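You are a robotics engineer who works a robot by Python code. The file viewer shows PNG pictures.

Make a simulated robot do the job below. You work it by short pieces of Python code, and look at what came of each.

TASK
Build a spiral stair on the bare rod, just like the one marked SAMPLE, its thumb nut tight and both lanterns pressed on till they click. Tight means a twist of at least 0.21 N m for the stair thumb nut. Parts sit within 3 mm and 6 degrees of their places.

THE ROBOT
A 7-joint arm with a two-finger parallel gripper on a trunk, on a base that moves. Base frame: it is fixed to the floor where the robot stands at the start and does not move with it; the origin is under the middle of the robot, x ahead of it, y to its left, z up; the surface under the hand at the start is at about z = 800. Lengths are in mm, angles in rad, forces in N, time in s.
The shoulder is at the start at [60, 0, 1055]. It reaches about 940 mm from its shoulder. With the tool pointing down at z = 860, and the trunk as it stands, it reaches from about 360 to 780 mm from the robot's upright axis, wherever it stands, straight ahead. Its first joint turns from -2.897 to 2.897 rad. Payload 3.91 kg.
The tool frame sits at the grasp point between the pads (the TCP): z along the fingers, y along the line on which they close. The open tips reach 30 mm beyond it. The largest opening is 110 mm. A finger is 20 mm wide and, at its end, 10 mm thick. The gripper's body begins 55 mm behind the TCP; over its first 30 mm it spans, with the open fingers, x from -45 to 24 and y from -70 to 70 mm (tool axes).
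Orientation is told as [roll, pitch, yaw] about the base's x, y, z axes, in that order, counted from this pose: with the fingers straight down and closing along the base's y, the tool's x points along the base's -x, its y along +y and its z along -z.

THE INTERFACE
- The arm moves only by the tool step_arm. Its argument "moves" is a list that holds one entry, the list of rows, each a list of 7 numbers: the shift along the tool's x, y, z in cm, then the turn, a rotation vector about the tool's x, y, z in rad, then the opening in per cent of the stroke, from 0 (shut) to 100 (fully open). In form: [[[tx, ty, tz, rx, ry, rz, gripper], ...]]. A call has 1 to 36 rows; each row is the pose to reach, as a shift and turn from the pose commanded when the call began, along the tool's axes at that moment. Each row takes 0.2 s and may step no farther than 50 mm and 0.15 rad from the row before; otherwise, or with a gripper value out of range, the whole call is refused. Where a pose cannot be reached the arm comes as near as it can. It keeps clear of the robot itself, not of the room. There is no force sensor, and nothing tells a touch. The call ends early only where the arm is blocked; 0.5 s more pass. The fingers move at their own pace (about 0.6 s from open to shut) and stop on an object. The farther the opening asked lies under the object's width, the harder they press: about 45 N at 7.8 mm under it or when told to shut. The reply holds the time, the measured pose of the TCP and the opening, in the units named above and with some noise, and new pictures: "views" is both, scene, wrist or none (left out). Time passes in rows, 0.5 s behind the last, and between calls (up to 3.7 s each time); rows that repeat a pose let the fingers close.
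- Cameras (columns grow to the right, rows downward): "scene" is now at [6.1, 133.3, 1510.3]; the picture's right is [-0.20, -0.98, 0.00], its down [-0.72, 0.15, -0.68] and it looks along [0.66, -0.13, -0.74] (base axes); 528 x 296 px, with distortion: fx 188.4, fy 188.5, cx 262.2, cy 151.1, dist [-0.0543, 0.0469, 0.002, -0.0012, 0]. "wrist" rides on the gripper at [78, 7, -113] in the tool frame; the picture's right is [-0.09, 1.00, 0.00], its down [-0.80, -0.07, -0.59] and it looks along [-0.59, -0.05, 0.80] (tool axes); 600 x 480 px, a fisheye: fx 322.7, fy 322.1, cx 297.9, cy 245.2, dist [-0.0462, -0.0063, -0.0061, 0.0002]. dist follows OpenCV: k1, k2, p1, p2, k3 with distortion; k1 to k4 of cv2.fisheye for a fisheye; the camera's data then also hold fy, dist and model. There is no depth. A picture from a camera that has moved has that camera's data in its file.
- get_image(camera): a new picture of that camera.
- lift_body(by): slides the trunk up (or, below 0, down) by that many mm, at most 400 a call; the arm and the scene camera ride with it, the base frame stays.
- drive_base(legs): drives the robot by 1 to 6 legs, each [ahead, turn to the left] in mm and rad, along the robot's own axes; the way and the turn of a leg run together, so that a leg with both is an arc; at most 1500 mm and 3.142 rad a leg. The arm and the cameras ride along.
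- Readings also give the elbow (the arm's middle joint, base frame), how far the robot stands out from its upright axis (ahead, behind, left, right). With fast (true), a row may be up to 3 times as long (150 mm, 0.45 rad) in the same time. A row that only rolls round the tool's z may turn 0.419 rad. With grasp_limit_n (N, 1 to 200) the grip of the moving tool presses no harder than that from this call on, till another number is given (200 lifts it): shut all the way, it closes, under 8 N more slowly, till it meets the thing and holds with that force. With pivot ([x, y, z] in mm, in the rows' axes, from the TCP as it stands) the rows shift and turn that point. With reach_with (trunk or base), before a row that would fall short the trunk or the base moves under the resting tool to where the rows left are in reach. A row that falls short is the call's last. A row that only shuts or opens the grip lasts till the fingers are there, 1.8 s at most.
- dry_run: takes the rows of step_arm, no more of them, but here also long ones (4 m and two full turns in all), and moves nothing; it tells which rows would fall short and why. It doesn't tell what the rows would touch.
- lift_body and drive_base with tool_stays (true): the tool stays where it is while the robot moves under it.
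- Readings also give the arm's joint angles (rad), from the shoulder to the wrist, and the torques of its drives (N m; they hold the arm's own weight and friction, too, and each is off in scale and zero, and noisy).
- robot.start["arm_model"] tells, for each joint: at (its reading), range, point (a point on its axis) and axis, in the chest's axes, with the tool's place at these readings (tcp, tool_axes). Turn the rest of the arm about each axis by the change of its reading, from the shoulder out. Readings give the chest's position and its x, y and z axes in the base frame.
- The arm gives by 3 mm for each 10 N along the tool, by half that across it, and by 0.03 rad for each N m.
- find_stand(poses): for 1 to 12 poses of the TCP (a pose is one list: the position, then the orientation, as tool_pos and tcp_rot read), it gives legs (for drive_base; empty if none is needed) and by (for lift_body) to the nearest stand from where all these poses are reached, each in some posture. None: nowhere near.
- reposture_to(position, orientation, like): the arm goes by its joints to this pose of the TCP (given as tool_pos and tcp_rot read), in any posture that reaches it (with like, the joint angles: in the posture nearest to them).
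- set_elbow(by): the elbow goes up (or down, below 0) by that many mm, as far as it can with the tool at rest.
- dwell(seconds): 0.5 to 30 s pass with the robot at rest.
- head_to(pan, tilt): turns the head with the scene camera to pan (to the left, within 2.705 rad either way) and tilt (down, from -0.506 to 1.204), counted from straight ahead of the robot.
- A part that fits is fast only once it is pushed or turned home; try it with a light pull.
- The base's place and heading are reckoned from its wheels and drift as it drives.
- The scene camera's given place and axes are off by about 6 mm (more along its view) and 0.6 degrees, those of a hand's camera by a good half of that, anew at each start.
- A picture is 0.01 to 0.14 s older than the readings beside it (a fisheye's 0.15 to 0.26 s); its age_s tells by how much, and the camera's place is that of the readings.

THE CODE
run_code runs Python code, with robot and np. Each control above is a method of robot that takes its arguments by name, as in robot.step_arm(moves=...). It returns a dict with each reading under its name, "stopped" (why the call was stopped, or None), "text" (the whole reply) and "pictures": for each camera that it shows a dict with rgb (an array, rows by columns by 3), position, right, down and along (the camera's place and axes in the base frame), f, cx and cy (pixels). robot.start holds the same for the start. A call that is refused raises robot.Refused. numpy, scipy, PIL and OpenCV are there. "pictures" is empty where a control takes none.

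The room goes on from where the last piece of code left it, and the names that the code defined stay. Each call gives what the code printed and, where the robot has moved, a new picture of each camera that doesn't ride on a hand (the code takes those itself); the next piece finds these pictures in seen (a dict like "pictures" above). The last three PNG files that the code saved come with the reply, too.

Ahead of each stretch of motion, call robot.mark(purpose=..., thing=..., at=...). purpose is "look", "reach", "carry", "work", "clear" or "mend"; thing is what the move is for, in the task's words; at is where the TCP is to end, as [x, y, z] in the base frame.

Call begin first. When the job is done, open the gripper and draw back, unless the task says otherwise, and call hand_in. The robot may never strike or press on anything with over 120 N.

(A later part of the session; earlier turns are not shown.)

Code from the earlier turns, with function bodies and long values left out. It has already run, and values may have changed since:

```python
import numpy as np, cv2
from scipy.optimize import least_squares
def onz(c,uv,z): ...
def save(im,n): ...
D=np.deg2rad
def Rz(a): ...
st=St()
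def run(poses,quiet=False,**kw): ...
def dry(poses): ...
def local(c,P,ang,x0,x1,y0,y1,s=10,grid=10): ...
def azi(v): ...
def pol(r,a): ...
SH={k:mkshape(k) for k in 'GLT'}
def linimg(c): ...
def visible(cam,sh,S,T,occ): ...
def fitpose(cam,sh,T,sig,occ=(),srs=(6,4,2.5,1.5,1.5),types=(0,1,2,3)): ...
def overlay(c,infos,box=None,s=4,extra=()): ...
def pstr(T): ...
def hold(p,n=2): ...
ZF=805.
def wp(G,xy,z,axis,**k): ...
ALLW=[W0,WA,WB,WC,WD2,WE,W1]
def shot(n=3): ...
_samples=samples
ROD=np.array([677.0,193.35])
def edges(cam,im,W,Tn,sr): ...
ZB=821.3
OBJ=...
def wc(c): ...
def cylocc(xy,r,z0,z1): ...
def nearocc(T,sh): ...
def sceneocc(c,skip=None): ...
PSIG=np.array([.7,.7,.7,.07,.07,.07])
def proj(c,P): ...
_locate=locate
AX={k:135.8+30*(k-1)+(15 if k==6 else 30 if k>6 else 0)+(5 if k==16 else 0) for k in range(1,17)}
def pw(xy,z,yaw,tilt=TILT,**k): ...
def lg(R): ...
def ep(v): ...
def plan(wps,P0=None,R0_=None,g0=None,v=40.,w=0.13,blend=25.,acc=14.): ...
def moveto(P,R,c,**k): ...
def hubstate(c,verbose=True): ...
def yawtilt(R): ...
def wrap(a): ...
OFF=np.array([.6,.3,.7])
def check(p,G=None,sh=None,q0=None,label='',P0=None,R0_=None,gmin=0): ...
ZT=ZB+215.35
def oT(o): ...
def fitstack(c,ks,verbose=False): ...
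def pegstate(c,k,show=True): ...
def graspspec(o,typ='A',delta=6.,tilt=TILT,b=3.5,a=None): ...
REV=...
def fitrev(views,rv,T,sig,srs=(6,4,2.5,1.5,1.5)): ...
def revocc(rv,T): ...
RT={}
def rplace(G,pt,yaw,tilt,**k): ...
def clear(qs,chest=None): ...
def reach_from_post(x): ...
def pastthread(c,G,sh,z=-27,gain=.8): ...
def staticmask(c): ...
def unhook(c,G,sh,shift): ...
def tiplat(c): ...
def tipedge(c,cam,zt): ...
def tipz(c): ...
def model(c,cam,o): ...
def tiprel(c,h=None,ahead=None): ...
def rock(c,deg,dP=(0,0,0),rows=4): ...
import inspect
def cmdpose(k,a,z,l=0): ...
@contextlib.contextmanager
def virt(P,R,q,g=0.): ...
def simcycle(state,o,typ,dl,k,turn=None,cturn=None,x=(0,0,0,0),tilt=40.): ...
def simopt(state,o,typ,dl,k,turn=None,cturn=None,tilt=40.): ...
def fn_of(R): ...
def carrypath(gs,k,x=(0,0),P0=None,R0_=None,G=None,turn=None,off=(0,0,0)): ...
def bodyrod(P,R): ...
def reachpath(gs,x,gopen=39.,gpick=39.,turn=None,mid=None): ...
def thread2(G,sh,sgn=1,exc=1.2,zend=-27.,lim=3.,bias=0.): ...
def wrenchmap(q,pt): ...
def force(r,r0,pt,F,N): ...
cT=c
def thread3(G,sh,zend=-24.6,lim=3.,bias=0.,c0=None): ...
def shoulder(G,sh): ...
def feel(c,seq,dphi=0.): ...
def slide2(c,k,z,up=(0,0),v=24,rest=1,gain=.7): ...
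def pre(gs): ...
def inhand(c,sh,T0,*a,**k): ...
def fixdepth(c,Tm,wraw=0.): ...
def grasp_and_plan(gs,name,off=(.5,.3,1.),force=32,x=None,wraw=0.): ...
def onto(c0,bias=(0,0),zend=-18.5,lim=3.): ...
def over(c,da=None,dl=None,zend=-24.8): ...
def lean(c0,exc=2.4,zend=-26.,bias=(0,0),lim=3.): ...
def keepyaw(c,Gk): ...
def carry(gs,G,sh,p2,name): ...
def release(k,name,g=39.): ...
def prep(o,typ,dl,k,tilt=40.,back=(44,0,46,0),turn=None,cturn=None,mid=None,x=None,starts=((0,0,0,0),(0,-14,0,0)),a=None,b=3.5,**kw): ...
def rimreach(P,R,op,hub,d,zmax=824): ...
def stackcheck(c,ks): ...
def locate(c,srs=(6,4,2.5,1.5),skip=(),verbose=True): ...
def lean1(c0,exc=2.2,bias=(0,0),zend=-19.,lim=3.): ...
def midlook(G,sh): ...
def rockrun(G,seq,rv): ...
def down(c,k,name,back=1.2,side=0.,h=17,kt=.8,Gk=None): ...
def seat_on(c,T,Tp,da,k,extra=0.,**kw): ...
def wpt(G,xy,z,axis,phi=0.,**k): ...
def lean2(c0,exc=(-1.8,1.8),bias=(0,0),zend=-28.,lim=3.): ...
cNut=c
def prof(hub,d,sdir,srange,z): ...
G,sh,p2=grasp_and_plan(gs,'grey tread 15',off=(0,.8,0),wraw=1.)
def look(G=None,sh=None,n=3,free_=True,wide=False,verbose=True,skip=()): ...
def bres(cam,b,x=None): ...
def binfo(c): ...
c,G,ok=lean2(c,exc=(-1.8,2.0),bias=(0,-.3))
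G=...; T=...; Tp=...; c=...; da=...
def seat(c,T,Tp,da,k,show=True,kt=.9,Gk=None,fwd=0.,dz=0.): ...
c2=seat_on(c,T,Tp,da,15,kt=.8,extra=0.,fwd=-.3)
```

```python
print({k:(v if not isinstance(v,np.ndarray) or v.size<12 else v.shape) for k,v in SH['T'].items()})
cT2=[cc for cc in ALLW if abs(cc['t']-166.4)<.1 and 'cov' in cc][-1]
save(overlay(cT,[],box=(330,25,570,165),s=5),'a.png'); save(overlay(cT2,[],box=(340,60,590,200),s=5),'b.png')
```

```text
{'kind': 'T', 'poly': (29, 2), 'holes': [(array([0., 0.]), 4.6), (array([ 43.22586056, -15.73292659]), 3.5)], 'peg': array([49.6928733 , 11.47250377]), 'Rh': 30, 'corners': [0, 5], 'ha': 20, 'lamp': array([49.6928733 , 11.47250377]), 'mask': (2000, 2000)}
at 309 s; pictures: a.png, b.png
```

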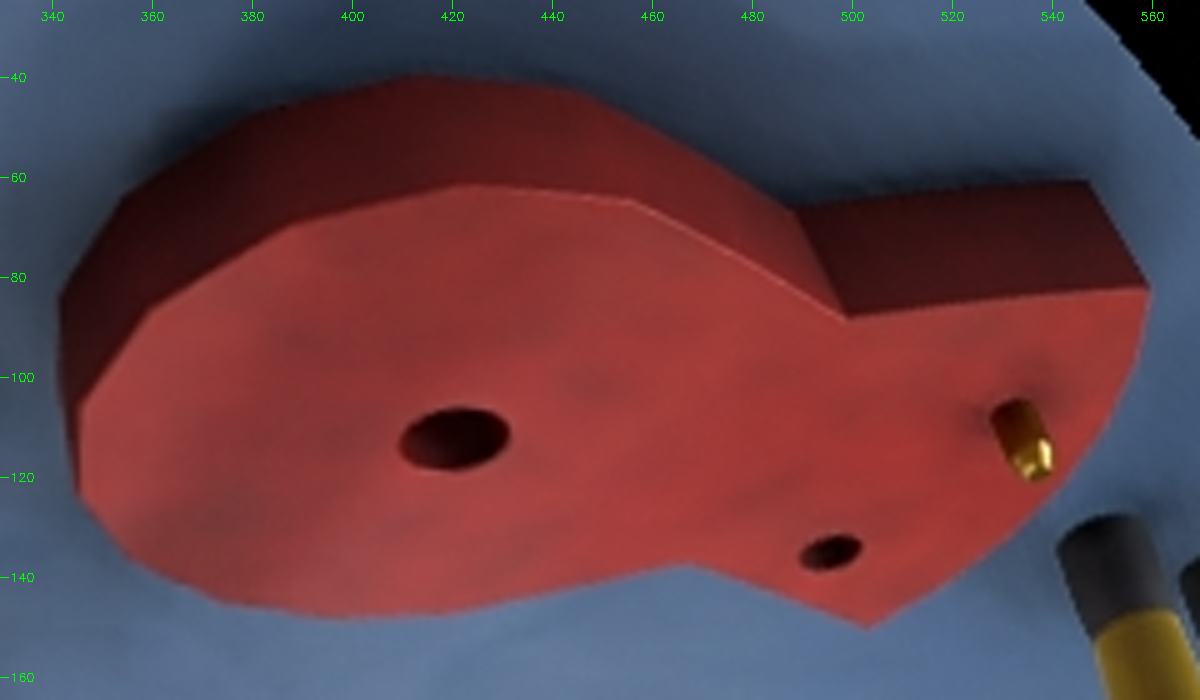

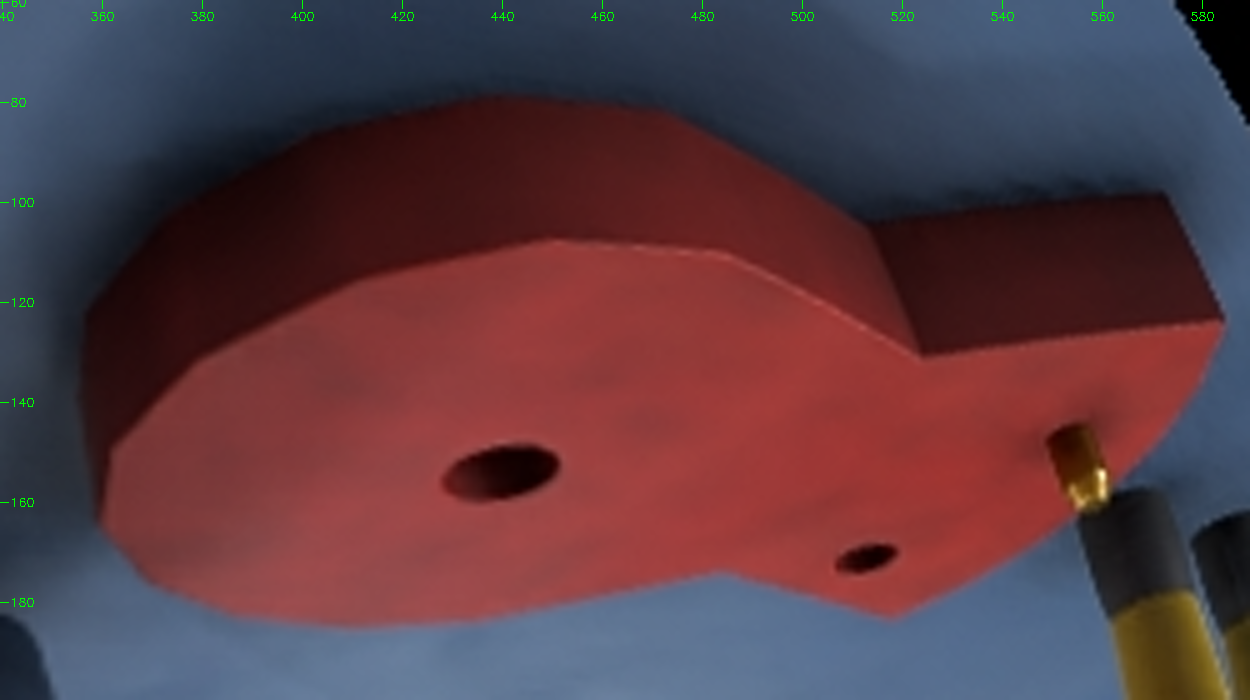

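```python
uv=np.array([(420.5,112.3),(495.8,135),(532.3,107.8),(559.5,82),(499,88),(456.5,64.5),(424,61.3),(387,70),(359.5,87),(346,106),(345.5,123),(355,136),(374,145),(396,148.3),(422,147),(467,137),(503.5,150.5)])-.4
W=onz(wc(cT),uv,ZF+12)[:,:2]; ctr=W[0]; ax=.5*(azi(W[3]-ctr)%360+azi(W[-1]-ctr)%360); print(ctr,ax,OBJ['T']['x'])
for w_ in W[1:]: d=w_-ctr; print('r %.2f ang %.1f'%(np.linalg.norm(d),wrap(azi(d)-ax)),(Rz(-D(ax))@np.r_[d,0])[:2].round(1))
save(local(wc(cT),np.r_[ctr,ZF+12],ax,-36,70,-40,40,s=10),'a.png')
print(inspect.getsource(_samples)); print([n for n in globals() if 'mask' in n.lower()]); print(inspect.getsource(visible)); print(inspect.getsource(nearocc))
```

```text
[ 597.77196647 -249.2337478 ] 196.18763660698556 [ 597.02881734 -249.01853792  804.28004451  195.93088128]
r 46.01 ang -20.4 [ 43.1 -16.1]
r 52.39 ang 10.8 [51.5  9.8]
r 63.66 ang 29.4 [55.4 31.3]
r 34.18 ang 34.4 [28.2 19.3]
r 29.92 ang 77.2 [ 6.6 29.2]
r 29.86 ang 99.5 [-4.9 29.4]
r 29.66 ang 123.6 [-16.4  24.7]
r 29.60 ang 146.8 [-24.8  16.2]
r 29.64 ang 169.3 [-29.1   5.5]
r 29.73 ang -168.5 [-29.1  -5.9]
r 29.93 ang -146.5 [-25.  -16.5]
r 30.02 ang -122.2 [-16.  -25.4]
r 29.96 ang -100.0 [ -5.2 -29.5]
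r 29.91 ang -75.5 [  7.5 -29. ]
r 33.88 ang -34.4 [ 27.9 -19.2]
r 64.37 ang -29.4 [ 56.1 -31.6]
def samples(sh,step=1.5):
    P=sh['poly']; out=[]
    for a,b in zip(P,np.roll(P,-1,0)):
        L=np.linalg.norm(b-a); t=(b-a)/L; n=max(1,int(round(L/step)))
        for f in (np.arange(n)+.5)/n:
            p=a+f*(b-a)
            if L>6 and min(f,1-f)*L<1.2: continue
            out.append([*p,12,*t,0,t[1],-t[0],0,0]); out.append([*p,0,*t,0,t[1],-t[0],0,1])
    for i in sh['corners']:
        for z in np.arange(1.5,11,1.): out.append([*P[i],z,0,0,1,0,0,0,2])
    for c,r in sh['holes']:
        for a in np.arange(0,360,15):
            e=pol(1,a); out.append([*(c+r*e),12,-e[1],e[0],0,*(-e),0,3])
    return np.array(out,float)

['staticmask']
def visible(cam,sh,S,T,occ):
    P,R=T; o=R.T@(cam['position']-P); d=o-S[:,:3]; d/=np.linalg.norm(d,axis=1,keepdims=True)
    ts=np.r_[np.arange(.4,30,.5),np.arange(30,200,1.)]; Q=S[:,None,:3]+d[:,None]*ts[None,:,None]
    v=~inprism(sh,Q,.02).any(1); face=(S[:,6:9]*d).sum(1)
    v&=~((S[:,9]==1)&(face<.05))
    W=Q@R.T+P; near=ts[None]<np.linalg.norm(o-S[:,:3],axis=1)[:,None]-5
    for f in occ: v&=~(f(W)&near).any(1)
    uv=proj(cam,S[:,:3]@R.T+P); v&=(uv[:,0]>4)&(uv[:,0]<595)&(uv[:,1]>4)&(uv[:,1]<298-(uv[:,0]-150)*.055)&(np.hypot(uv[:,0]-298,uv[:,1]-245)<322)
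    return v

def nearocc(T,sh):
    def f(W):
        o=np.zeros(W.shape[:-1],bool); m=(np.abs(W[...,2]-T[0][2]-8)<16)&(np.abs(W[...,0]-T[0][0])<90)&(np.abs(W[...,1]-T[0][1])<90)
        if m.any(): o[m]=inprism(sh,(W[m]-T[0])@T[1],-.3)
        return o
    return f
at 309 s; pictures: a.png
```

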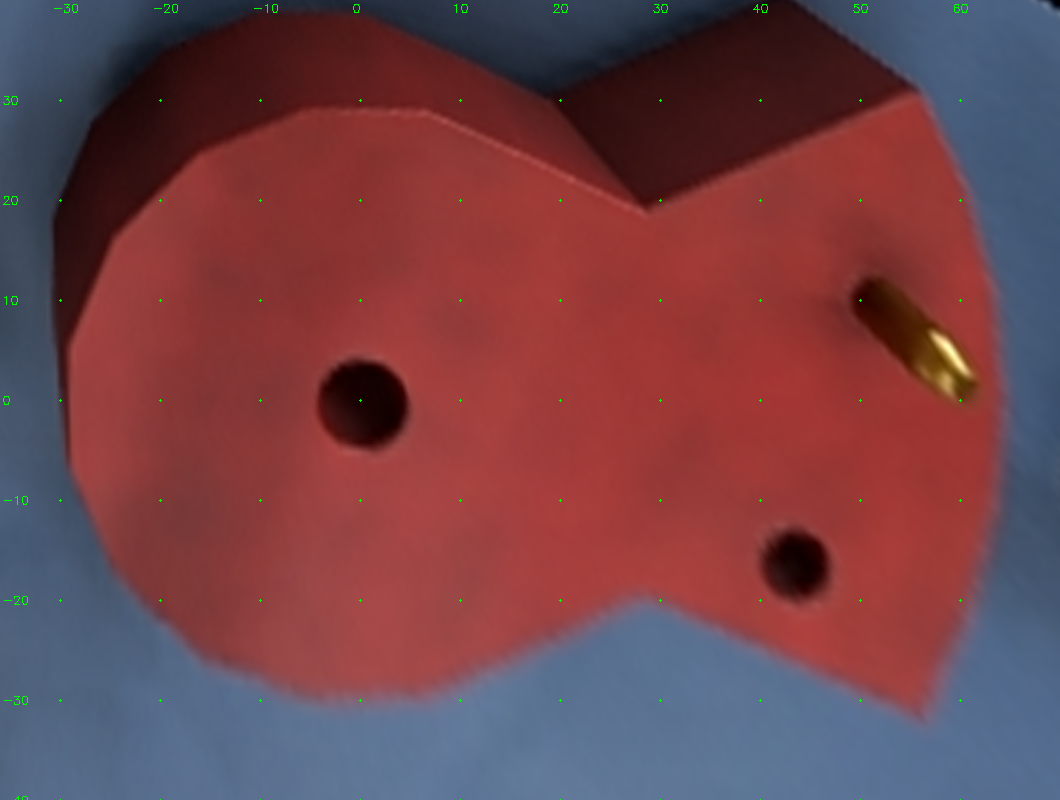

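```python
def mkT(nseg,Ro=64.,ao=29.2,nx=28.05,ny=19.25,a0=76.5):
    P=[pol(Ro,a) for a in np.linspace(-ao,ao,nseg+1)]+[[nx,ny]]+[pol(30,a) for a in np.linspace(a0,360-a0,10)]+[[nx,-ny]]
    return dict(kind='T',poly=np.array(P),holes=[(np.zeros(2),4.6),(pol(46,-20.2),3.5)],peg=pol(52,11),Rh=30,corners=[0,nseg],ha=20,lamp=pol(52,11))
views=[cT,cT2]+[cc for cc in ALLW if abs(cc['t']-242.9)<.1 and 'cov' in cc][-1:]
for ns in (3,4,5,6):
    s_=mkT(ns)
    for v in views[:2]:
        T_,i=fitpose(wc(v),s_,oT('T'),[1.5,1.5,.2,.05,.05,1.5],sceneocc(v,'T'),srs=(4,3,2,1.5))
        S=i['S']; res=((i['uv']-i['e'])*i['nn']).sum(1); m=(np.hypot(S[:,0],S[:,1])>60)&(i['wt']>.3)&(S[:,9]==0)
        print(ns,pstr(T_),i['mad'],i['inl'],'rim rms %.2f mean %.2f'%(res[m].std(),res[m].mean()))
```

```text
3 P [ 597.44 -249.01  804.42] axis 196.42 up [ 0.04 -0.04] 0.2 0.95 rim rms 0.33 mean 0.44
3 P [ 597.5  -248.9   804.43] axis 196.44 up [ 0.03 -0.04] 0.19 0.96 rim rms 0.29 mean 0.37
4 P [ 597.43 -249.    804.41] axis 196.41 up [ 0.03 -0.04] 0.19 0.97 rim rms 0.17 mean 0.21
4 P [ 597.5  -248.88  804.42] axis 196.44 up [ 0.02 -0.04] 0.17 0.98 rim rms 0.15 mean 0.17
5 P [ 597.42 -248.96  804.38] axis 196.40 up [ 0.01 -0.05] 0.16 0.98 rim rms 0.13 mean 0.13
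5 P [ 597.49 -248.85  804.4 ] axis 196.45 up [ 0.01 -0.05] 0.16 0.97 rim rms 0.11 mean 0.10
6 P [ 597.41 -248.93  804.35] axis 196.39 up [ 0.   -0.05] 0.16 0.98 rim rms 0.09 mean 0.07
6 P [ 597.48 -248.82  804.38] axis 196.44 up [ 0.01 -0.05] 0.15 0.98 rim rms 0.09 mean 0.06
at 309 s; pictures: none, as the robot has not moved
```

```python
SH['T']=mkT(6); OBJ['T']['x']=np.array([597.45,-248.88,804.3,196.42])
PHI=np.array([-2.6,2.6])
gs=graspspec('T','A',0.,18.,3.4,0.); gs.update(k=16,cturn=None,x=np.zeros(4),gpick=66.,back=(34,20,50,0))
p1=reachpath(gs,(0,0)); q1=check(p1,label='reach'); dry(p1)
p2=carrypath(gs,16,(0,0),gs['P'],gs['R'],off=OFF); q2=check(p2,gs['G'],gs['sh'],q0=q1,label='carry',P0=gs['P'],R0_=gs['R'],gmin=59)
p3=plan([wp(gs['G'],ROD,ZB+180,AX[16])],P0=p2[-1][0],R0_=p2[-1][1],g0=0.); q3=check(p3,gs['G'],None,q0=q2,label='down',P0=p2[-1][0],R0_=p2[-1][1],gmin=59); print(AX[16])
```

```text
reach 19 rows; end q [ 0.93  0.88  0.61  1.67 -0.48  0.51 -0.45] max step 0.08 ik err 0.2 limit margin 0.77 (j4) {}
     fing-rod 16 15 11 9 16 33 62 95 . . . . . . . . . . .
     fing-stack 4 3 3 13 23 10 10 35 69 . . . . . . . . . .
     fing-tray . . . . . . . . . . . . 83 66 49 36 24 9 2
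every row is in reach
carry 18 rows; end q [ 0.32  0.87  1.04  1.22 -0.49  1.15 -0.85] max step 0.08 ik err 0.2 limit margin 0.83 (j6) {}
     fing-tray -11 -3 18 42 62 81 . . . . . . . . . . . .
     held-rod . . . . . . . . . . . 91 58 30 20 22 28 26
     held-tray -11 -7 15 39 58 78 97 . . . . . . . . . . .
down 4 rows; end q [ 0.28  0.92  1.    1.2  -0.52  1.17 -0.84] max step 0.02 ik err 0.0 limit margin 0.84 (j6) {}
     fing-stack 30 17 7 6
620.8
at 309 s; pictures: scene
```

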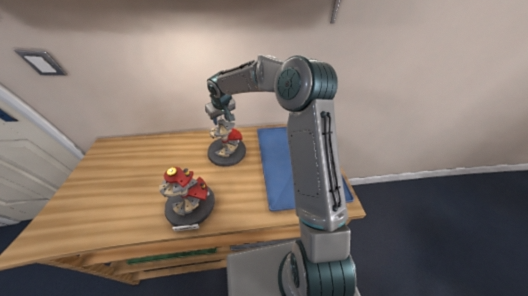

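```python
y0,t0=yawtilt(st.R); cor=st.P+st.R@[10,0,30]
w=[pw(cor[:2]-pol(14,y0),ZT+24,y0,t0,b=26,v=30,g=39),pw(ROD+[-22,-100],ZT+10,y0-3,21,b=60,g=50),dict(P=gs['P']+[0,0,55],R=gs['R'],b=34,g=66.),dict(P=gs['P']+[0,0,17],v=16)]
p1=[(st.P,st.R,39.)]+plan(w,g0=39.); q1=check(p1,label='reach'); dry(p1)
assert min(st.chk['fing-rod'])>=14 and min(st.chk['fing-stack'][4:])>=20
robot.mark(purpose='reach',thing='top landing',at=gs['P'].tolist()); run(p1[1:])
c=pre(gs)
```

```text
reach 21 rows; end q [ 0.93  0.88  0.6   1.67 -0.46  0.51 -0.46] max step 0.08 ik err 0.2 limit margin 0.81 (j4) {}
     fing-rod 16 16 16 16 20 27 35 62 94 . . . . . . . . . . . .
     fing-stack 4 4 4 17 39 45 36 35 46 71 . . . . . . . . . . .
     fing-tray . . . . . . . . . . . . . . 82 64 49 36 23 8 2
every row is in reach
t 313.6 pos [ 598.2 -250.   856. ] err [ 0.5 -1.2 -0.3] rot err [-0.16 -0.04  0.37] open 72.5 stopped None
   q [0.922, 0.88, 0.597, 1.669, -0.457, 0.506, -0.473] tau [-0.32, -14.85, 5.92, -4.54, 0.01, -0.36, -0.01] chest [-0.8, -0.4, 1056.5]
t 313.6 dp [ 0.66 -1.61 -0.54 -0.   -0.    0.01] sd [0.27 0.17 0.41] T:244/0.14  
P [ 597.45 -248.93  804.34] axis 196.23 up [0.01 0.01] 0.13 1.0 true-cmd [ 1.23 -2.15 -0.77] [16.7 18. ] [16.4 18. ]
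at 314 s; pictures: scene, g.png
```

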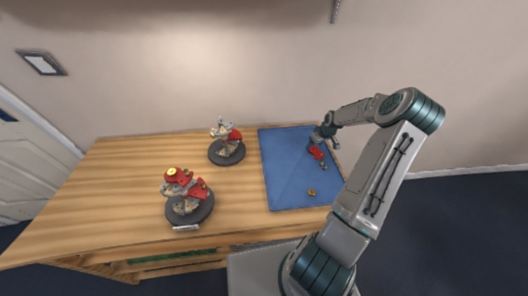

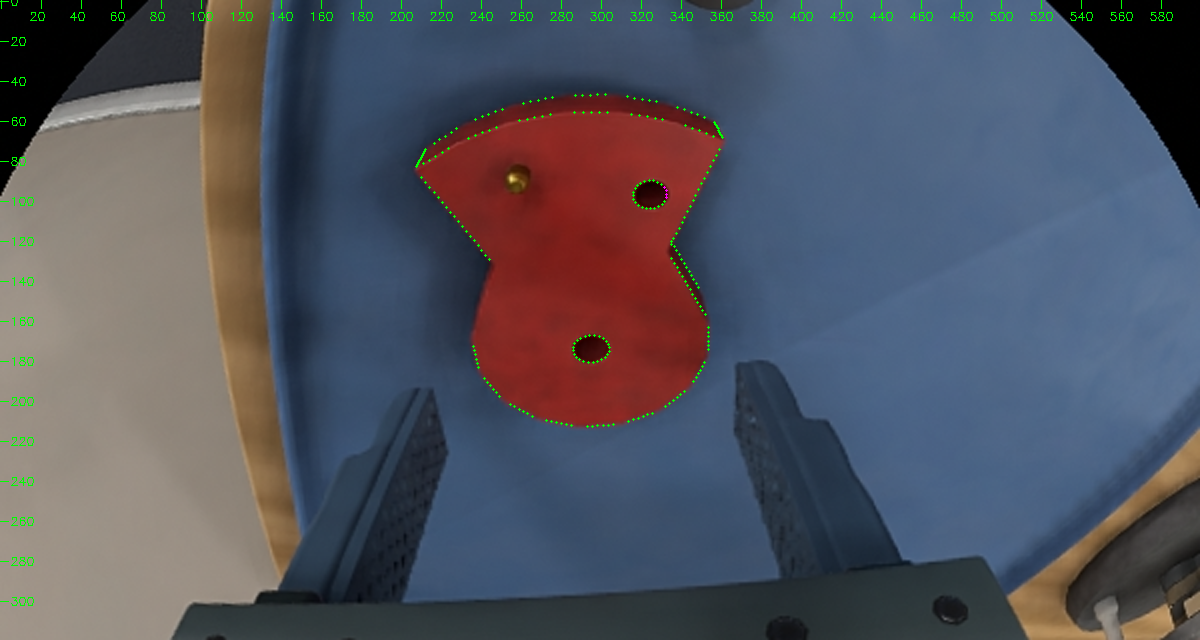

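```python
gs['a']=1.5; gs['b']=3.3; st.land=('s15','s14','s12','s6')
G,sh,p2=grasp_and_plan(gs,'top landing',off=(-.6,1.6,0),wraw=1.,force=38); st.Gref=None
c,G=carry(gs,G,sh,p2,'top landing'); Gfree=G
```

```text
t 313.6 dp [ 0.66 -1.61 -0.54 -0.   -0.    0.01] sd [0.27 0.17 0.41] T:244/0.14  
T seen P [ 597.45 -248.94  804.34] axis 196.23 up [0.01 0.01] map [ 597.45 -248.88  804.3   196.42] 0.13 1.0 true-cmd [ 1.24 -2.16 -0.77]
opening 57.8
in hand [ 8.75  0.17 32.5 ] moved [-0.46 -0.17  1.31  0.06 -0.24  0.41] fit 0.16 0.99
depth by floor 3.32, by map 0.28 -> 0.00
b [1.97 0.16 1.98] [ 8.75  0.16 32.49]
carry 18 rows; end q [ 0.32  0.86  1.03  1.22 -0.47  1.14 -0.86] max step 0.08 ik err 0.2 limit margin 0.84 (j6) {}
     fing-rod . . . . . . . . . . . . 74 47 30 22 16 12
     fing-tray -11 -3 18 42 61 80 . . . . . . . . . . . .
     held-rod . . . . . . . . . . . 93 61 32 20 21 26 25
     held-tray -11 -5 16 40 59 78 97 . . . . . . . . . . .
every row is in reach
t 319.5 pos [ 674.8  191.4 1074.4] err [ 0.3  2.1 -0.3] rot err [-0.03  0.34 -0.12] open 57.8 stopped None
   q [0.323, 0.866, 1.033, 1.215, -0.476, 1.152, -0.853] tau [0.08, -15.0, 8.89, -5.52, 0.22, -0.37, -0.02] chest [-0.7, -0.2, 1056.1]
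in hand [ 8.77  0.18 32.38] moved [ 0.05 -0.02  0.1   0.04 -0.14 -0.02] fit 0.13 0.98
t 319.5 dp [ 0.62  2.83  0.51 -0.03 -0.03  0.06] sd [0.1  0.17 0.22] plate:24/0.38 splate:110/0.37 table:133/0.27 s6:80/0.19 s12:27/0.11 s14:70/0.16 s15:81/0.19  
hub: ahead 2.44 (sd 0.15) left -0.75 (sd 0.10) z 1041.79 (tip +5.1) axis 260.82 up [-2.79 -1.88] true-cmd [0.67 4.01 0.48]
tau [0.08, -15.0, 8.89, -5.52, 0.22, -0.37, -0.02] raw shift None
at 320 s; pictures: scene, h.png, a.png
```

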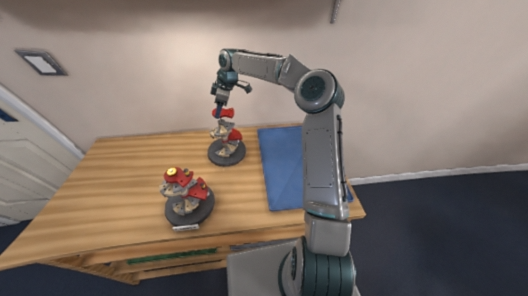

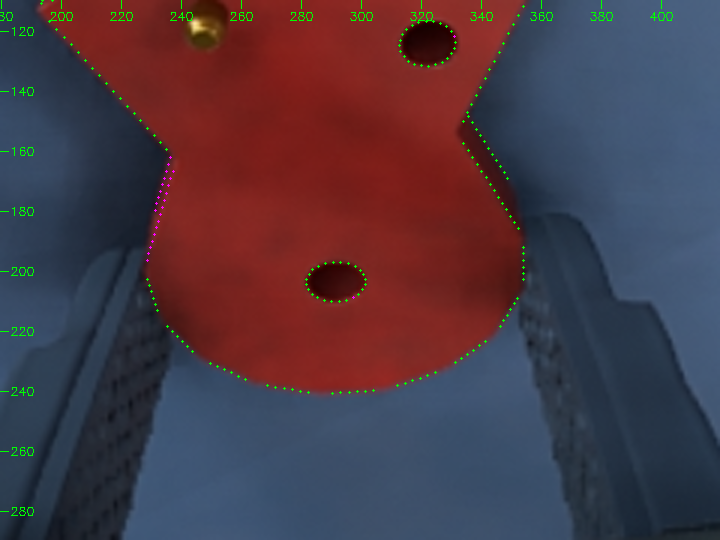

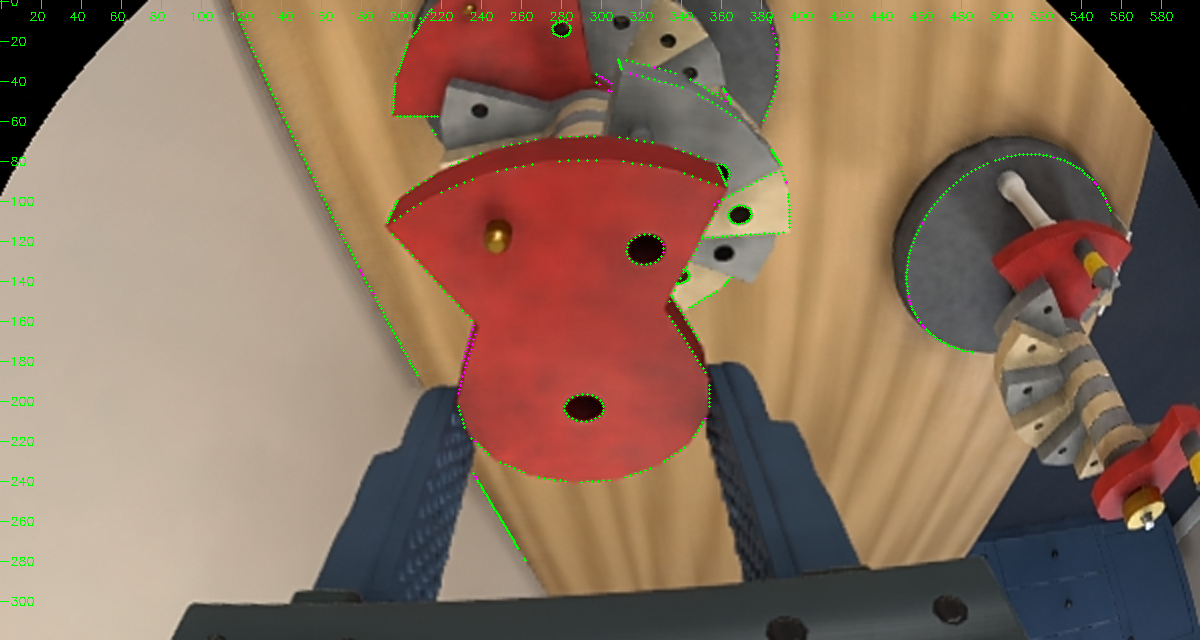

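```python
T,f,n=hubstate(c,False); fs=fitstack(c,[15],True)
w=wpt(G,ROD-.5*f,ZT+2.8,259.2,PHI); w=moveto(w['P'],w['R'],c)
run(hold(plan([w],v=3),1),quiet=True)
c=look(G,sh,5); G=c['held'][0]; T,f,n=hubstate(c)
```

```text
s15 P [675.86 193.67 990.38] axis 224.61 up [-3.55  0.97] dz 1.00 dang -1.19 99 0.96
in hand [ 8.77  0.17 32.37] moved [ 0.01  0.01  0.02  0.03  0.03 -0.01] fit 0.13 0.98
t 320.4 dp [ 0.12  1.68 -0.81  0.02  0.02  0.07] sd [0.09 0.18 0.22] plate:27/0.37 splate:109/0.33 table:138/0.30 s6:79/0.36 s12:37/0.08 s14:74/0.21 s15:83/0.23  
hub: ahead -2.37 (sd 0.16) left -0.17 (sd 0.09) z 1037.95 (tip +1.2) axis 259.53 up [-3.35 -2.03] true-cmd [ 0.35  2.18 -1.12]
at 320 s; pictures: scene
```

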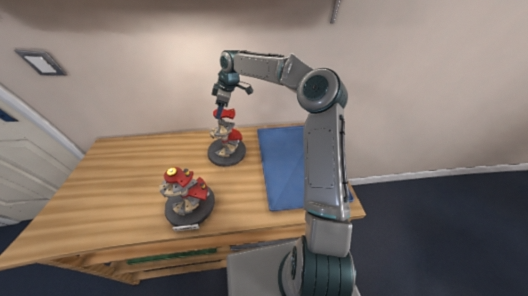

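```python
F3,N3=fn_of(st.R)
run(hold([(st.P+F3*.9+[0,0,.4],st.R,st.g),(st.P+F3*1.7+N3*.1+[0,0,.6],st.R,st.g)],1),quiet=True)
c=look(G,sh,5); G=c['held'][0]; T,f,n=hubstate(c)
```

```text
in hand [ 8.78  0.17 32.33] moved [ 0.03  0.    0.03  0.02 -0.02 -0.02] fit 0.15 0.98
t 321.2 dp [ 0.6   2.42 -1.03 -0.05 -0.    0.09] sd [0.09 0.16 0.22] plate:26/0.43 splate:110/0.32 table:139/0.28 s6:77/0.28 s12:31/0.10 s14:72/0.14 s15:75/0.15  
hub: ahead -0.36 (sd 0.15) left 0.16 (sd 0.09) z 1038.83 (tip +2.1) axis 259.52 up [-3.36 -1.91] true-cmd [ 0.17  2.6  -0.87]
at 321 s; pictures: scene
```

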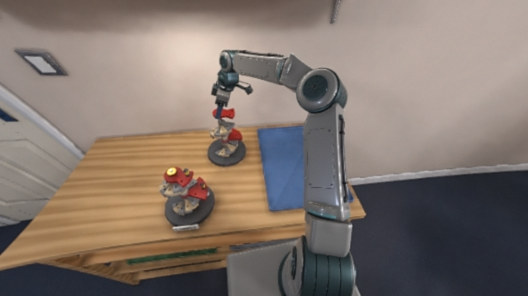

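```python
c,G,ok=lean2(c,exc=(-1.7,1.7),bias=(-.1,0),zend=-28.5)
T,Tp,da=pegstate(c,16)
```

```text
hub: ahead -0.29 (sd 0.16) left 0.25 (sd 0.08) z 1010.11 (tip -26.6) axis 259.56 up [-3.63 -2.15] true-cmd [1.54 3.57 1.06]
h 26.75 vs 27.02 lat (np.float64(0.3228695905542904), np.float64(3.8355921754816147))
force (array([ 2.8, -2.2,  3.2]), array([-0.65, -0.59, -0.85, -0.23,  0.06,  0.23,  0.08]))
passed
hub: ahead -0.29 (sd 0.16) left 0.25 (sd 0.08) z 1010.11 (tip -26.6) axis 259.56 up [-3.63 -2.15] true-cmd [1.54 3.57 1.06]
s15 P [675.82 193.42 989.62] axis 224.62 up [-2.95  1.94] dz 0.24 dang -1.18 124 0.94
s14 P [675.78 193.38 977.79] axis 195.44 up [-2.04  2.11] dz 0.41 dang -0.36 89 0.94
s13 P [676.06 194.13 965.76] axis 165.77 up [-1.9   2.11] dz 0.38 dang -0.03 64 0.98
peg-hole: turn -0.30 deg, radial 0.12, gap 8.5 nominal turn 1.24 peg base z 0.35
at 323 s; pictures: scene, t.png, a.png
```

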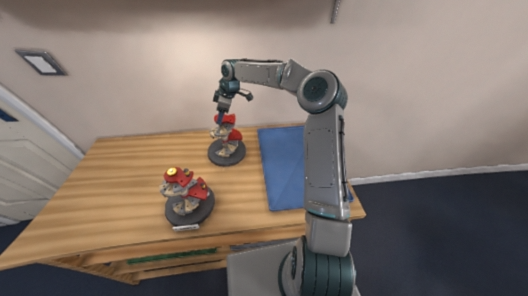

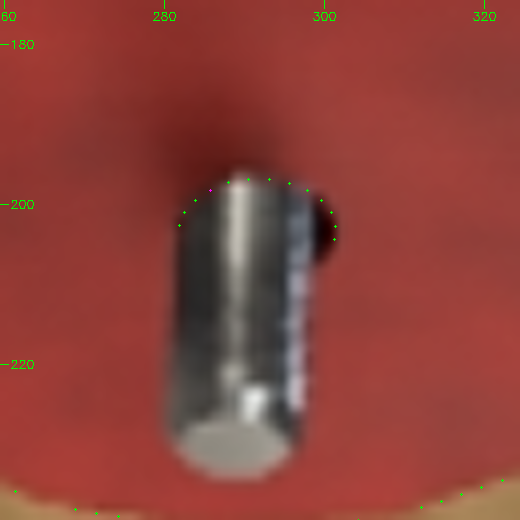

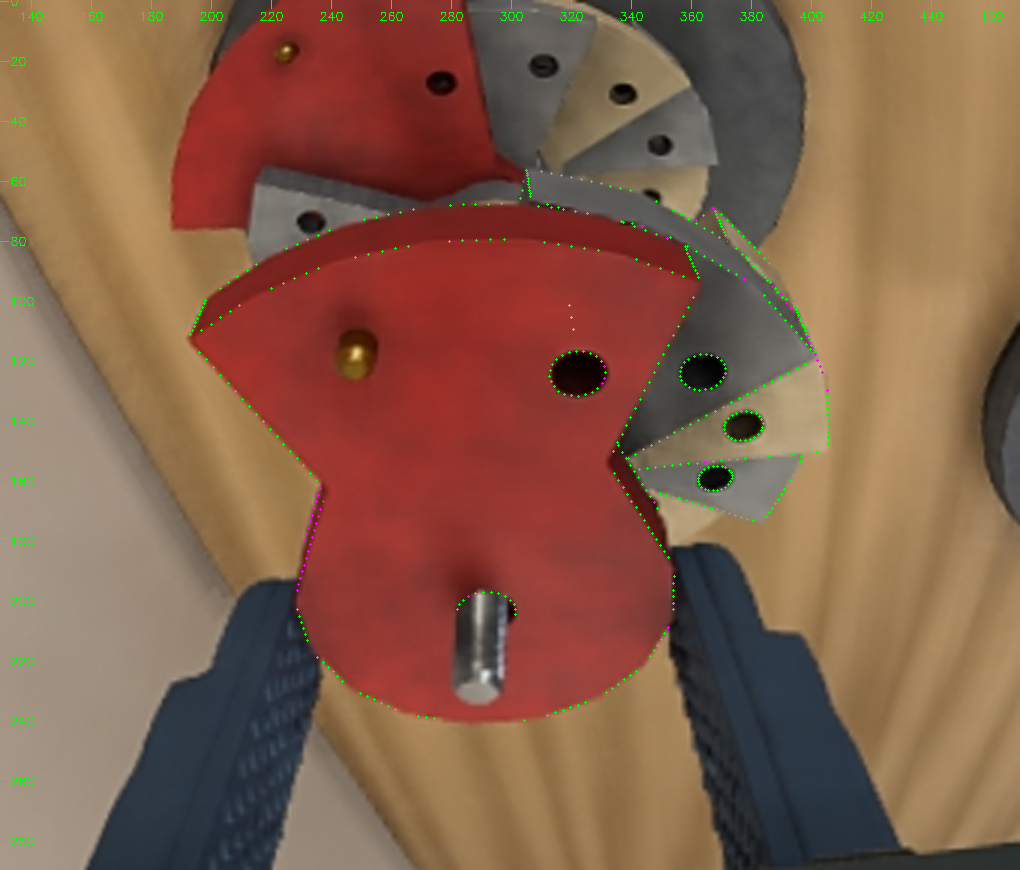

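```python
T,f,n=hubstate(c,False); F3=np.r_[f,0]; N3=np.r_[n,0]
def hubcmd(z,ax,up,sh_=np.zeros(3)):
    up=D(np.array(up,float)); Rt=ep(np.r_[-up[1],up[0],0])@Rz(D(ax)); R=Rt@G[1].T; w=moveto(np.r_[ROD-up*6,z]-R@G[0]+sh_,R,c); return (w['P'],w['R'],st.g)
rel=1.1*F3-1.1*N3
p=[hubcmd(1008.3,259.5,(-3,-1),rel),hubcmd(1005.5,259.5,(-2.2,.4),rel),hubcmd(1003.2,259.6,(-1.6,.6),rel),hubcmd(1001.6,260.2,(-1.2,.5),rel),hubcmd(1001.4,261.0,(-1.2,.5),rel)]
robot.mark(purpose='carry',thing='top landing',at=p[-1][0].tolist())
run(hold(p,1),quiet=True); st.land=('s6',)
c2=look(G,sh,5,free_=False); T2,f,n=hubstate(c2); print('z rel',T2[0][2]-ZB-180,'force',force(st.last,st.r0,T2[0],F3,N3)[:2],tiprel(c2,ahead=0.))
fs=fitstack(c2,[15,14,13,12],True); Tq=fs[15][0]
print('hole-peg',((T2[0]+T2[1]@np.r_[sh['holes'][1][0],0])-(Tq[0]+Tq[1]@np.r_[SH['G']['peg'],12])).round(2))
save(overlay(c2,[c2['hi']]+[v[1] for v in fs.values()],box=(160,20,440,280),s=3.3),'a.png')
```

```text
in hand [ 8.75  0.15 32.44] moved [-0.07  0.03 -0.03  0.02  0.04 -0.05] fit 0.17 0.98
t 324.5 dp [ 1.88  3.4   0.35  0.03 -0.02 -0.02] sd [0.33 0.48 0.59] plate:31/0.40 splate:111/0.21 BAD ['table', 's6']
hub: ahead 0.98 (sd 0.46) left -1.67 (sd 0.31) z 1001.92 (tip -34.8) axis 260.72 up [-1.15  0.51] true-cmd [1.95 3.4  1.62]
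z rel 0.543730876397376 force (array([ 0.5, -1.2,  3.4]), array([-0.74, -0.56, -0.85, -0.24, -0.06,  0.34, -0.02])) [ 0.   35.72]
s15 P [677.54 193.87 989.6 ] axis 222.63 up [-4.24  1.19] dz 0.22 dang -3.17 78 0.67
s14 P [677.52 194.14 977.7 ] axis 195.21 up [-1.31  2.6 ] dz 0.32 dang -0.59 64 0.98
s13 P [676.84 194.27 965.76] axis 164.62 up [-1.32  1.48] dz 0.38 dang -1.18 39 0.97
hole-peg [ 2.95 -0.59  1.28]
at 325 s; pictures: scene, a.png
```

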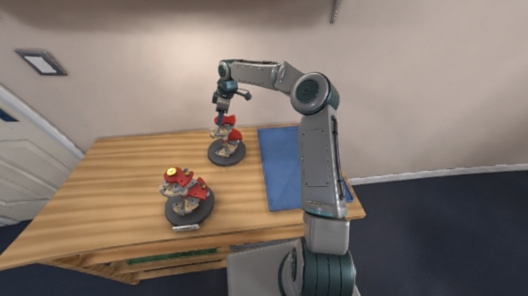

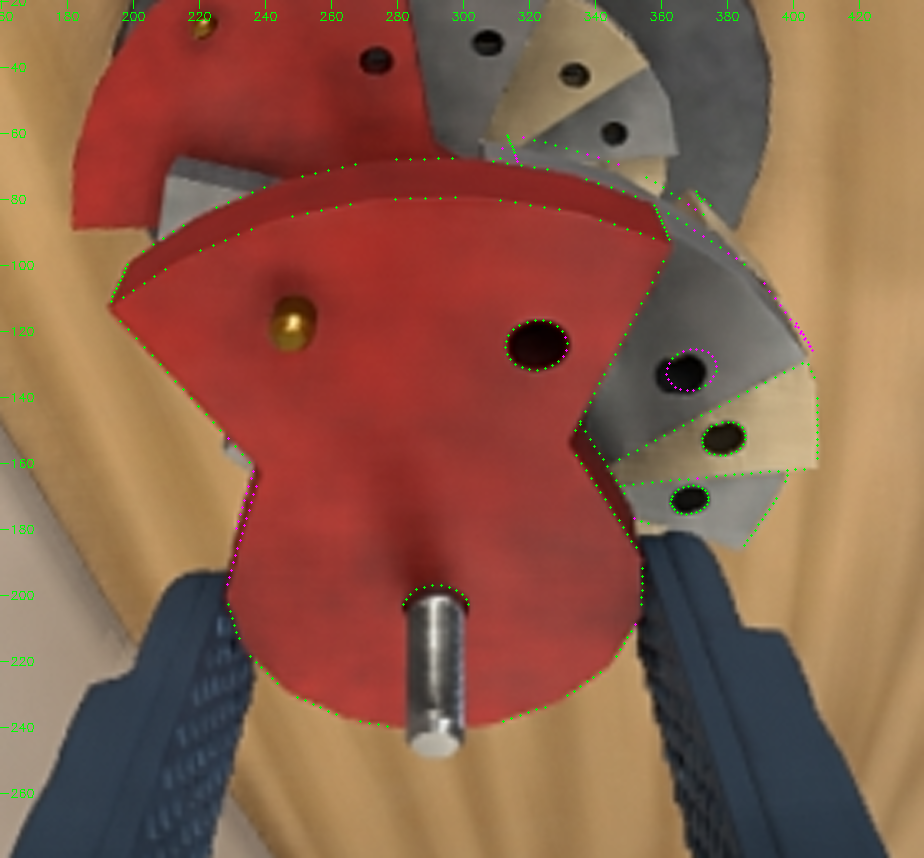

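```python
def relocate(c,dp0,land=(),srs=(3,2,1.5),verbose=True):
    c['dp']=np.r_[dp0,0,0,0].astype(float); return locate(c,srs=srs,verbose=verbose,skip=tuple(o for o in OBJ if 'lev' in OBJ[o] and o not in land))
for k_,v_ in ((15,([675.8,193.7,989.9,225.6],[-1.5,.8])),(14,([675.8,193.8,977.8,195.6],[-1.5,1.5])),(13,([675.8,194.,965.8,165.6],[-1.3,1.8]))):
    OBJ['s%d'%k_]['x']=np.array(v_[0]); OBJ['s%d'%k_]['up']=np.array(v_[1])
relocate(c2,(.4,2.4,-.3),('s6',),srs=(4,3,2,1.5)); T2,f,n=hubstate(c2)
fs=fitstack(c2,[15,14,13,12],True); Tq=fs[15][0]
print('hole-peg',((T2[0]+T2[1]@np.r_[sh['holes'][1][0],0])-(Tq[0]+Tq[1]@np.r_[SH['G']['peg'],12])).round(2))
save(overlay(c2,[c2['hi']]+binfo(c2)+[v[1] for v in fs.values()],box=(0,0,600,300),s=2),'a.png')
```

```text
t 324.5 dp [ 1.89  3.36  0.4   0.03 -0.02 -0.02] sd [0.33 0.48 0.59] plate:31/0.40 splate:111/0.21 BAD ['table', 's6']
hub: ahead 0.95 (sd 0.45) left -1.69 (sd 0.31) z 1001.97 (tip -34.8) axis 260.72 up [-1.15  0.52] true-cmd [1.96 3.36 1.67]
s15 P [677.72 194.73 989.2 ] axis 225.38 up [-1.3   1.86] dz -0.18 dang -0.42 91 0.96
s14 P [677.53 194.16 977.7 ] axis 195.01 up [-1.41  1.72] dz 0.31 dang -0.79 74 0.89
s13 P [676.98 194.37 965.78] axis 164.94 up [-1.12  1.59] dz 0.40 dang -0.86 41 1.0
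hole-peg [ 0.26 -0.47 -0.09]
at 325 s; pictures: a.png
```

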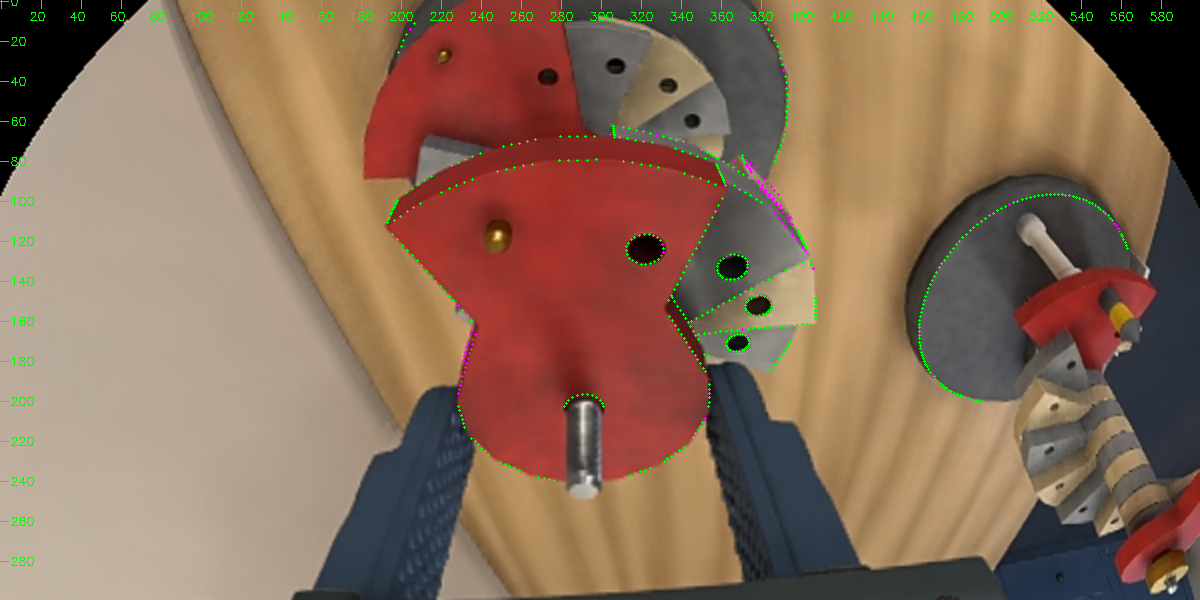

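```python
stk=tuple(o for o in OBJ if 'lev' in OBJ[o])
cs=[[cc for cc in ALLW if abs(cc['t']-t_)<.1 and 'cov' in cc][-1] for t_ in (233.2,236.7,319.5,321.2)]+[c,c2]
for cc in cs:
    for sk in (('plate',),()):
        c1=dict(cc); c1['dp']=np.r_[.3,2.2,0,0,0,0]; cam=_locate(c1,(3,2,1.5),stk+sk,False); T_,f_,n_=hubstate(c1,False)
        print(cc['t'],sk,c1['dp'].round(2),np.sqrt(np.diag(c1['cov']))[:3].round(2),' '.join('%s:%.2f/%.2f'%(b['o'],np.median(bres(cam,b)),np.median(np.abs(bres(cam,b)))) for b in c1['B']),'hub',(T_[0]-np.r_[ROD,ZT]).round(2))
```

```text
233.2 ('plate',) [-1.22  0.98  1.54 -0.01  0.05  0.12] [0.5  0.58 0.4 ] splate:0.04/0.17 table:0.09/0.45 table:0.12/0.17 hub [-0.95 -0.42  4.71]
233.2 () [-0.72  1.79  1.45 -0.02  0.08  0.18] [0.09 0.42 0.36] plate:-0.10/0.13 plate:-0.03/0.18 splate:-0.06/0.23 table:0.15/0.37 table:0.07/0.18 hub [-0.47  0.39  4.62]
236.7 ('plate',) [-1.47  1.32  1.6   0.01  0.03  0.06] [0.45 0.59 0.3 ] splate:0.03/0.14 table:0.09/0.36 table:0.13/0.19 hub [ -0.19  -1.19 -75.12]
236.7 () [-1.78  2.52  1.49  0.   -0.04  0.1 ] [0.08 0.37 0.21] plate:-0.05/0.11 plate:0.04/0.26 splate:-0.08/0.20 table:0.05/0.28 table:0.06/0.21 hub [ -0.47   0.02 -75.24]
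319.5 ('plate',) [ 0.32  1.83  1.34 -0.01  0.01  0.05] [0.49 0.57 0.41] splate:0.09/0.15 table:0.08/0.32 hub [0.79 1.3  5.89]
319.5 () [ 0.9   1.87  0.84 -0.    0.03  0.06] [0.38 0.52 0.36] plate:0.17/0.27 splate:0.27/0.33 table:0.16/0.31 hub [1.36 1.35 5.4 ]
321.2 ('plate',) [ 0.1   1.28 -0.28 -0.03  0.01  0.06] [0.49 0.58 0.42] splate:0.03/0.20 table:0.06/0.30 hub [-0.73 -1.46  2.85]
321.2 () [ 0.74  1.43 -0.83 -0.02  0.03  0.08] [0.38 0.52 0.35] plate:0.28/0.29 splate:0.25/0.29 table:0.14/0.29 hub [-0.1 -1.3  2.3]
323.2 ('plate',) [ 0.2   1.34  1.08 -0.03  0.01  0.05] [0.47 0.57 0.37] splate:0.06/0.17 table:0.05/0.34 hub [ -0.46  -1.55 -25.77]
323.2 () [ 0.55  1.86  0.65 -0.01  0.01  0.09] [0.34 0.47 0.29] plate:0.16/0.44 splate:0.09/0.20 table:0.06/0.32 hub [ -0.11  -1.01 -26.2 ]
324.5 ('plate',) [ 1.21  2.74 -0.37  0.09 -0.   -0.14] [0.47 0.6  0.38] splate:0.02/0.21 table:-0.07/0.50 hub [  1.14   0.08 -35.53]
324.5 () [ 1.64  3.09 -0.55  0.1   0.01 -0.11] [0.32 0.45 0.28] plate:-0.05/0.44 splate:0.05/0.18 table:0.03/0.55 hub [  1.55   0.43 -35.71]
at 325 s; pictures: none, as the robot has not moved
```

```python
OBJ['s16']=dict(sh='T',x=np.array([675.8,194.1,1001.6,260.7]),tray=False,t0=st.last['t']+.1,t1=1e9,lev=15,up=np.array([-1.3,.5]))
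robot.mark(purpose='clear',thing='top landing',at=st.P.tolist())
run([(st.P,st.R,62.)]*2,quiet=True); st.land=()
PSIG[3:]=.12
c3=shot(8); c3['free']=True; relocate(c3,(.4,2.4,-.3),('s6',),srs=(4,3,2,1.5))
T_,i=fitpose(wc(c3),SH['T'],oT('s16'),[1.,1.,1.,2,2,1.],sceneocc(c3,'s16')+[cylocc(ROD,5.5,1014,1040)],srs=(5,3,2,1.5)); print('s16',pstr(T_),i['n'],i['inl'],'dz %.2f'%(T_[0][2]-ZB-180))
fs=fitstack(c3,[15,14,13],True)
save(overlay(c3,[i]+binfo(c3),box=(0,0,600,300),s=2),'a.png'); save(overlay(c3,[i],box=(260,180,325,260),s=9),'b.png')
print(REV); print(RT)
```

```text
t 325.3 dp [-1.11  1.54 -0.93  0.02 -0.01  0.1 ] sd [0.29 0.32 0.26] plate:35/0.45 splate:109/0.26 table:105/0.31 s6:77/0.20  
s16 P [ 675.36  192.93 1001.87] axis 260.86 up [-1.79  0.63] 221 0.98 dz 0.49
s15 P [675.19 194.65 988.39] axis 227.52 up [-4.59  5.67] dz -0.99 dang 1.72 89 0.62
s14 P [675.7  193.3  977.61] axis 195.93 up [-1.92  1.19] dz 0.23 dang 0.13 83 0.93
s13 P [675.77 193.81 965.52] axis 166.19 up [-1.77  1.42] dz 0.14 dang 0.39 34 1.0
{'post': {'prof': [(0, 9.5), (7, 9.5), (10.5, 6.7), (50, 6.7), (54, 9.5), (60, 9.5)], 'sil': [(1, 6.5), (13, 48), (56, 59.5)], 'circ': [(0, 9.5), (60, 9.5)]}, 'lamp': {'prof': [(0, 7), (12, 7), (12.5, 6.4), (26, 7.5), (26.1, 8.2), (27, 8.2), (36.5, 0.8)], 'sil': [(1, 11), (14, 25), (28, 35)], 'circ': [(0, 7), (12.4, 6.45), (26.1, 8.1)]}, 'nut': {'prof': [(0, 7.5), (6, 7.5), (6.01, 15), (17, 15)], 'sil': [(1, 5.5), (7, 16)], 'circ': [(6, 15), (17, 15), (17, 3.7), (0, 7.5)]}, 'peg': {'prof': [(0, 2.7), (4.8, 2.7), (6.5, 1.5)], 'sil': [(0.5, 4.5)], 'circ': [(0, 2.7)]}}
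{'post': (array([720.86951793, 134.38986269, 821.38076507]), array([[1., 0., 0.],
       [0., 1., 0.],
       [0., 0., 1.]])), 'lampA': (array([ 470.98464785, -254.53886638,  804.28448445]), array([[ 0.99999951, -0.00000029, -0.00098949],
       [-0.00000024,  0.99999986, -0.00053101],
       [ 0.00098949,  0.00053101,  0.99999937]])), 'lampB': (array([ 497.02021848, -249.57937524,  804.14065332]), array([[ 0.99999957, -0.00000019, -0.0009321 ],
       [ 0.00000002,  0.99999998, -0.00017711],
       [ 0.0009321 ,  0.00017711,  0.99999955]])), 'nut': (array([ 358.0237189 , -145.67963988,  804.23984681]), array([[ 1.        ,  0.        , -0.0000403 ],
       [ 0.        ,  1.        ,  0.00002681],
       [ 0.0000403 , -0.00002681,  1.        ]]))}
at 325 s; pictures: scene, a.png, b.png
```

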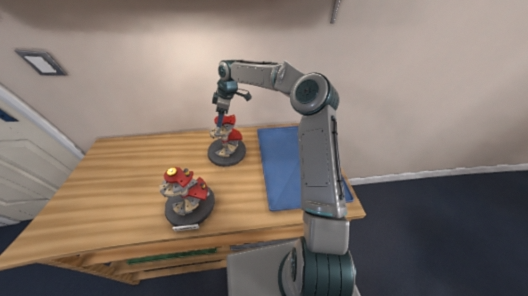

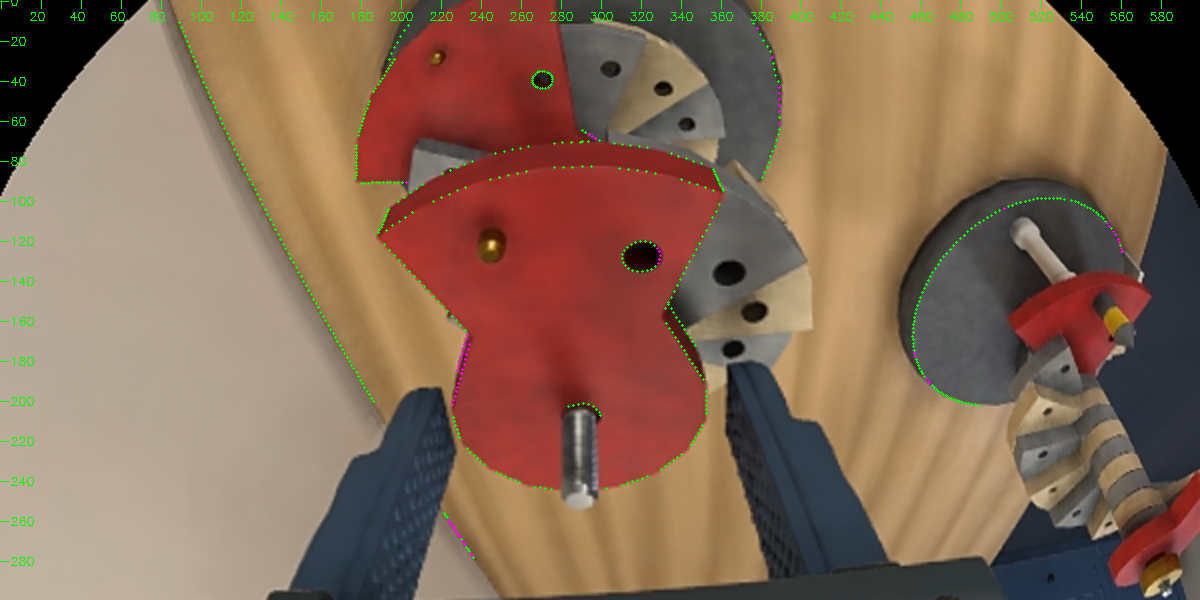

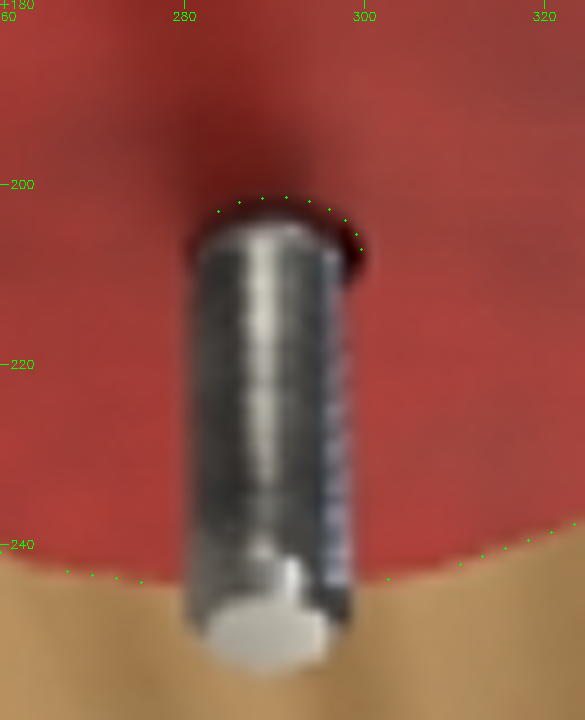

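```python
cam=wc(c3); im=linimg(c3)
aa=np.arange(0,360,12.); Ee=np.c_[np.cos(D(aa)),np.sin(D(aa)),0*aa]; Tn=np.c_[-Ee[:,1],Ee[:,0],0*aa]
x=np.r_[onz(cam,np.array([288.6,249.4]),ZT+.4)[:2],2.95]
for sr in (2,1.5,1.2):
    e,nn,wt=edges(cam,im,np.r_[x[:2],ZT+.4]+x[2]*Ee,Tn,sr); x=least_squares(lambda x:((proj(cam,np.r_[x[:2],ZT+.4]+x[2]*Ee)-e)*nn).sum(1)*wt,x,loss='soft_l1',f_scale=.3).x
top16=T_[0]+T_[1][:,2]*12; F3,N3=fn_of(st.R); d=np.r_[x[:2],0]-top16
print('tip',x.round(2),'landing top centre',top16.round(2),'tip-hole f %.2f n %.2f'%(d@F3,d@N3))
# nut
Tn_,ii=fitrev([(wc(cNut),[])],REV['nut'],RT['nut'],[2,2,.3,.1,.1]); print('nut',Tn_[0].round(2),ii[0]['mad'],ii[0]['inl'])
save(overlay(cNut,ii,box=(365,65,455,150),s=9),'a.png')
save(local(wc(cNut),Tn_[0]+[0,0,17],0,-18,18,-18,18,s=20,grid=5),'b.png')
```

```text
tip [675.36 193.4    2.85] landing top centre [ 674.99  193.07 1013.87] tip-hole f 0.39 n -0.32
nut [ 358.   -145.39  803.31] 0.65 0.53
at 325 s; pictures: a.png, b.png
```

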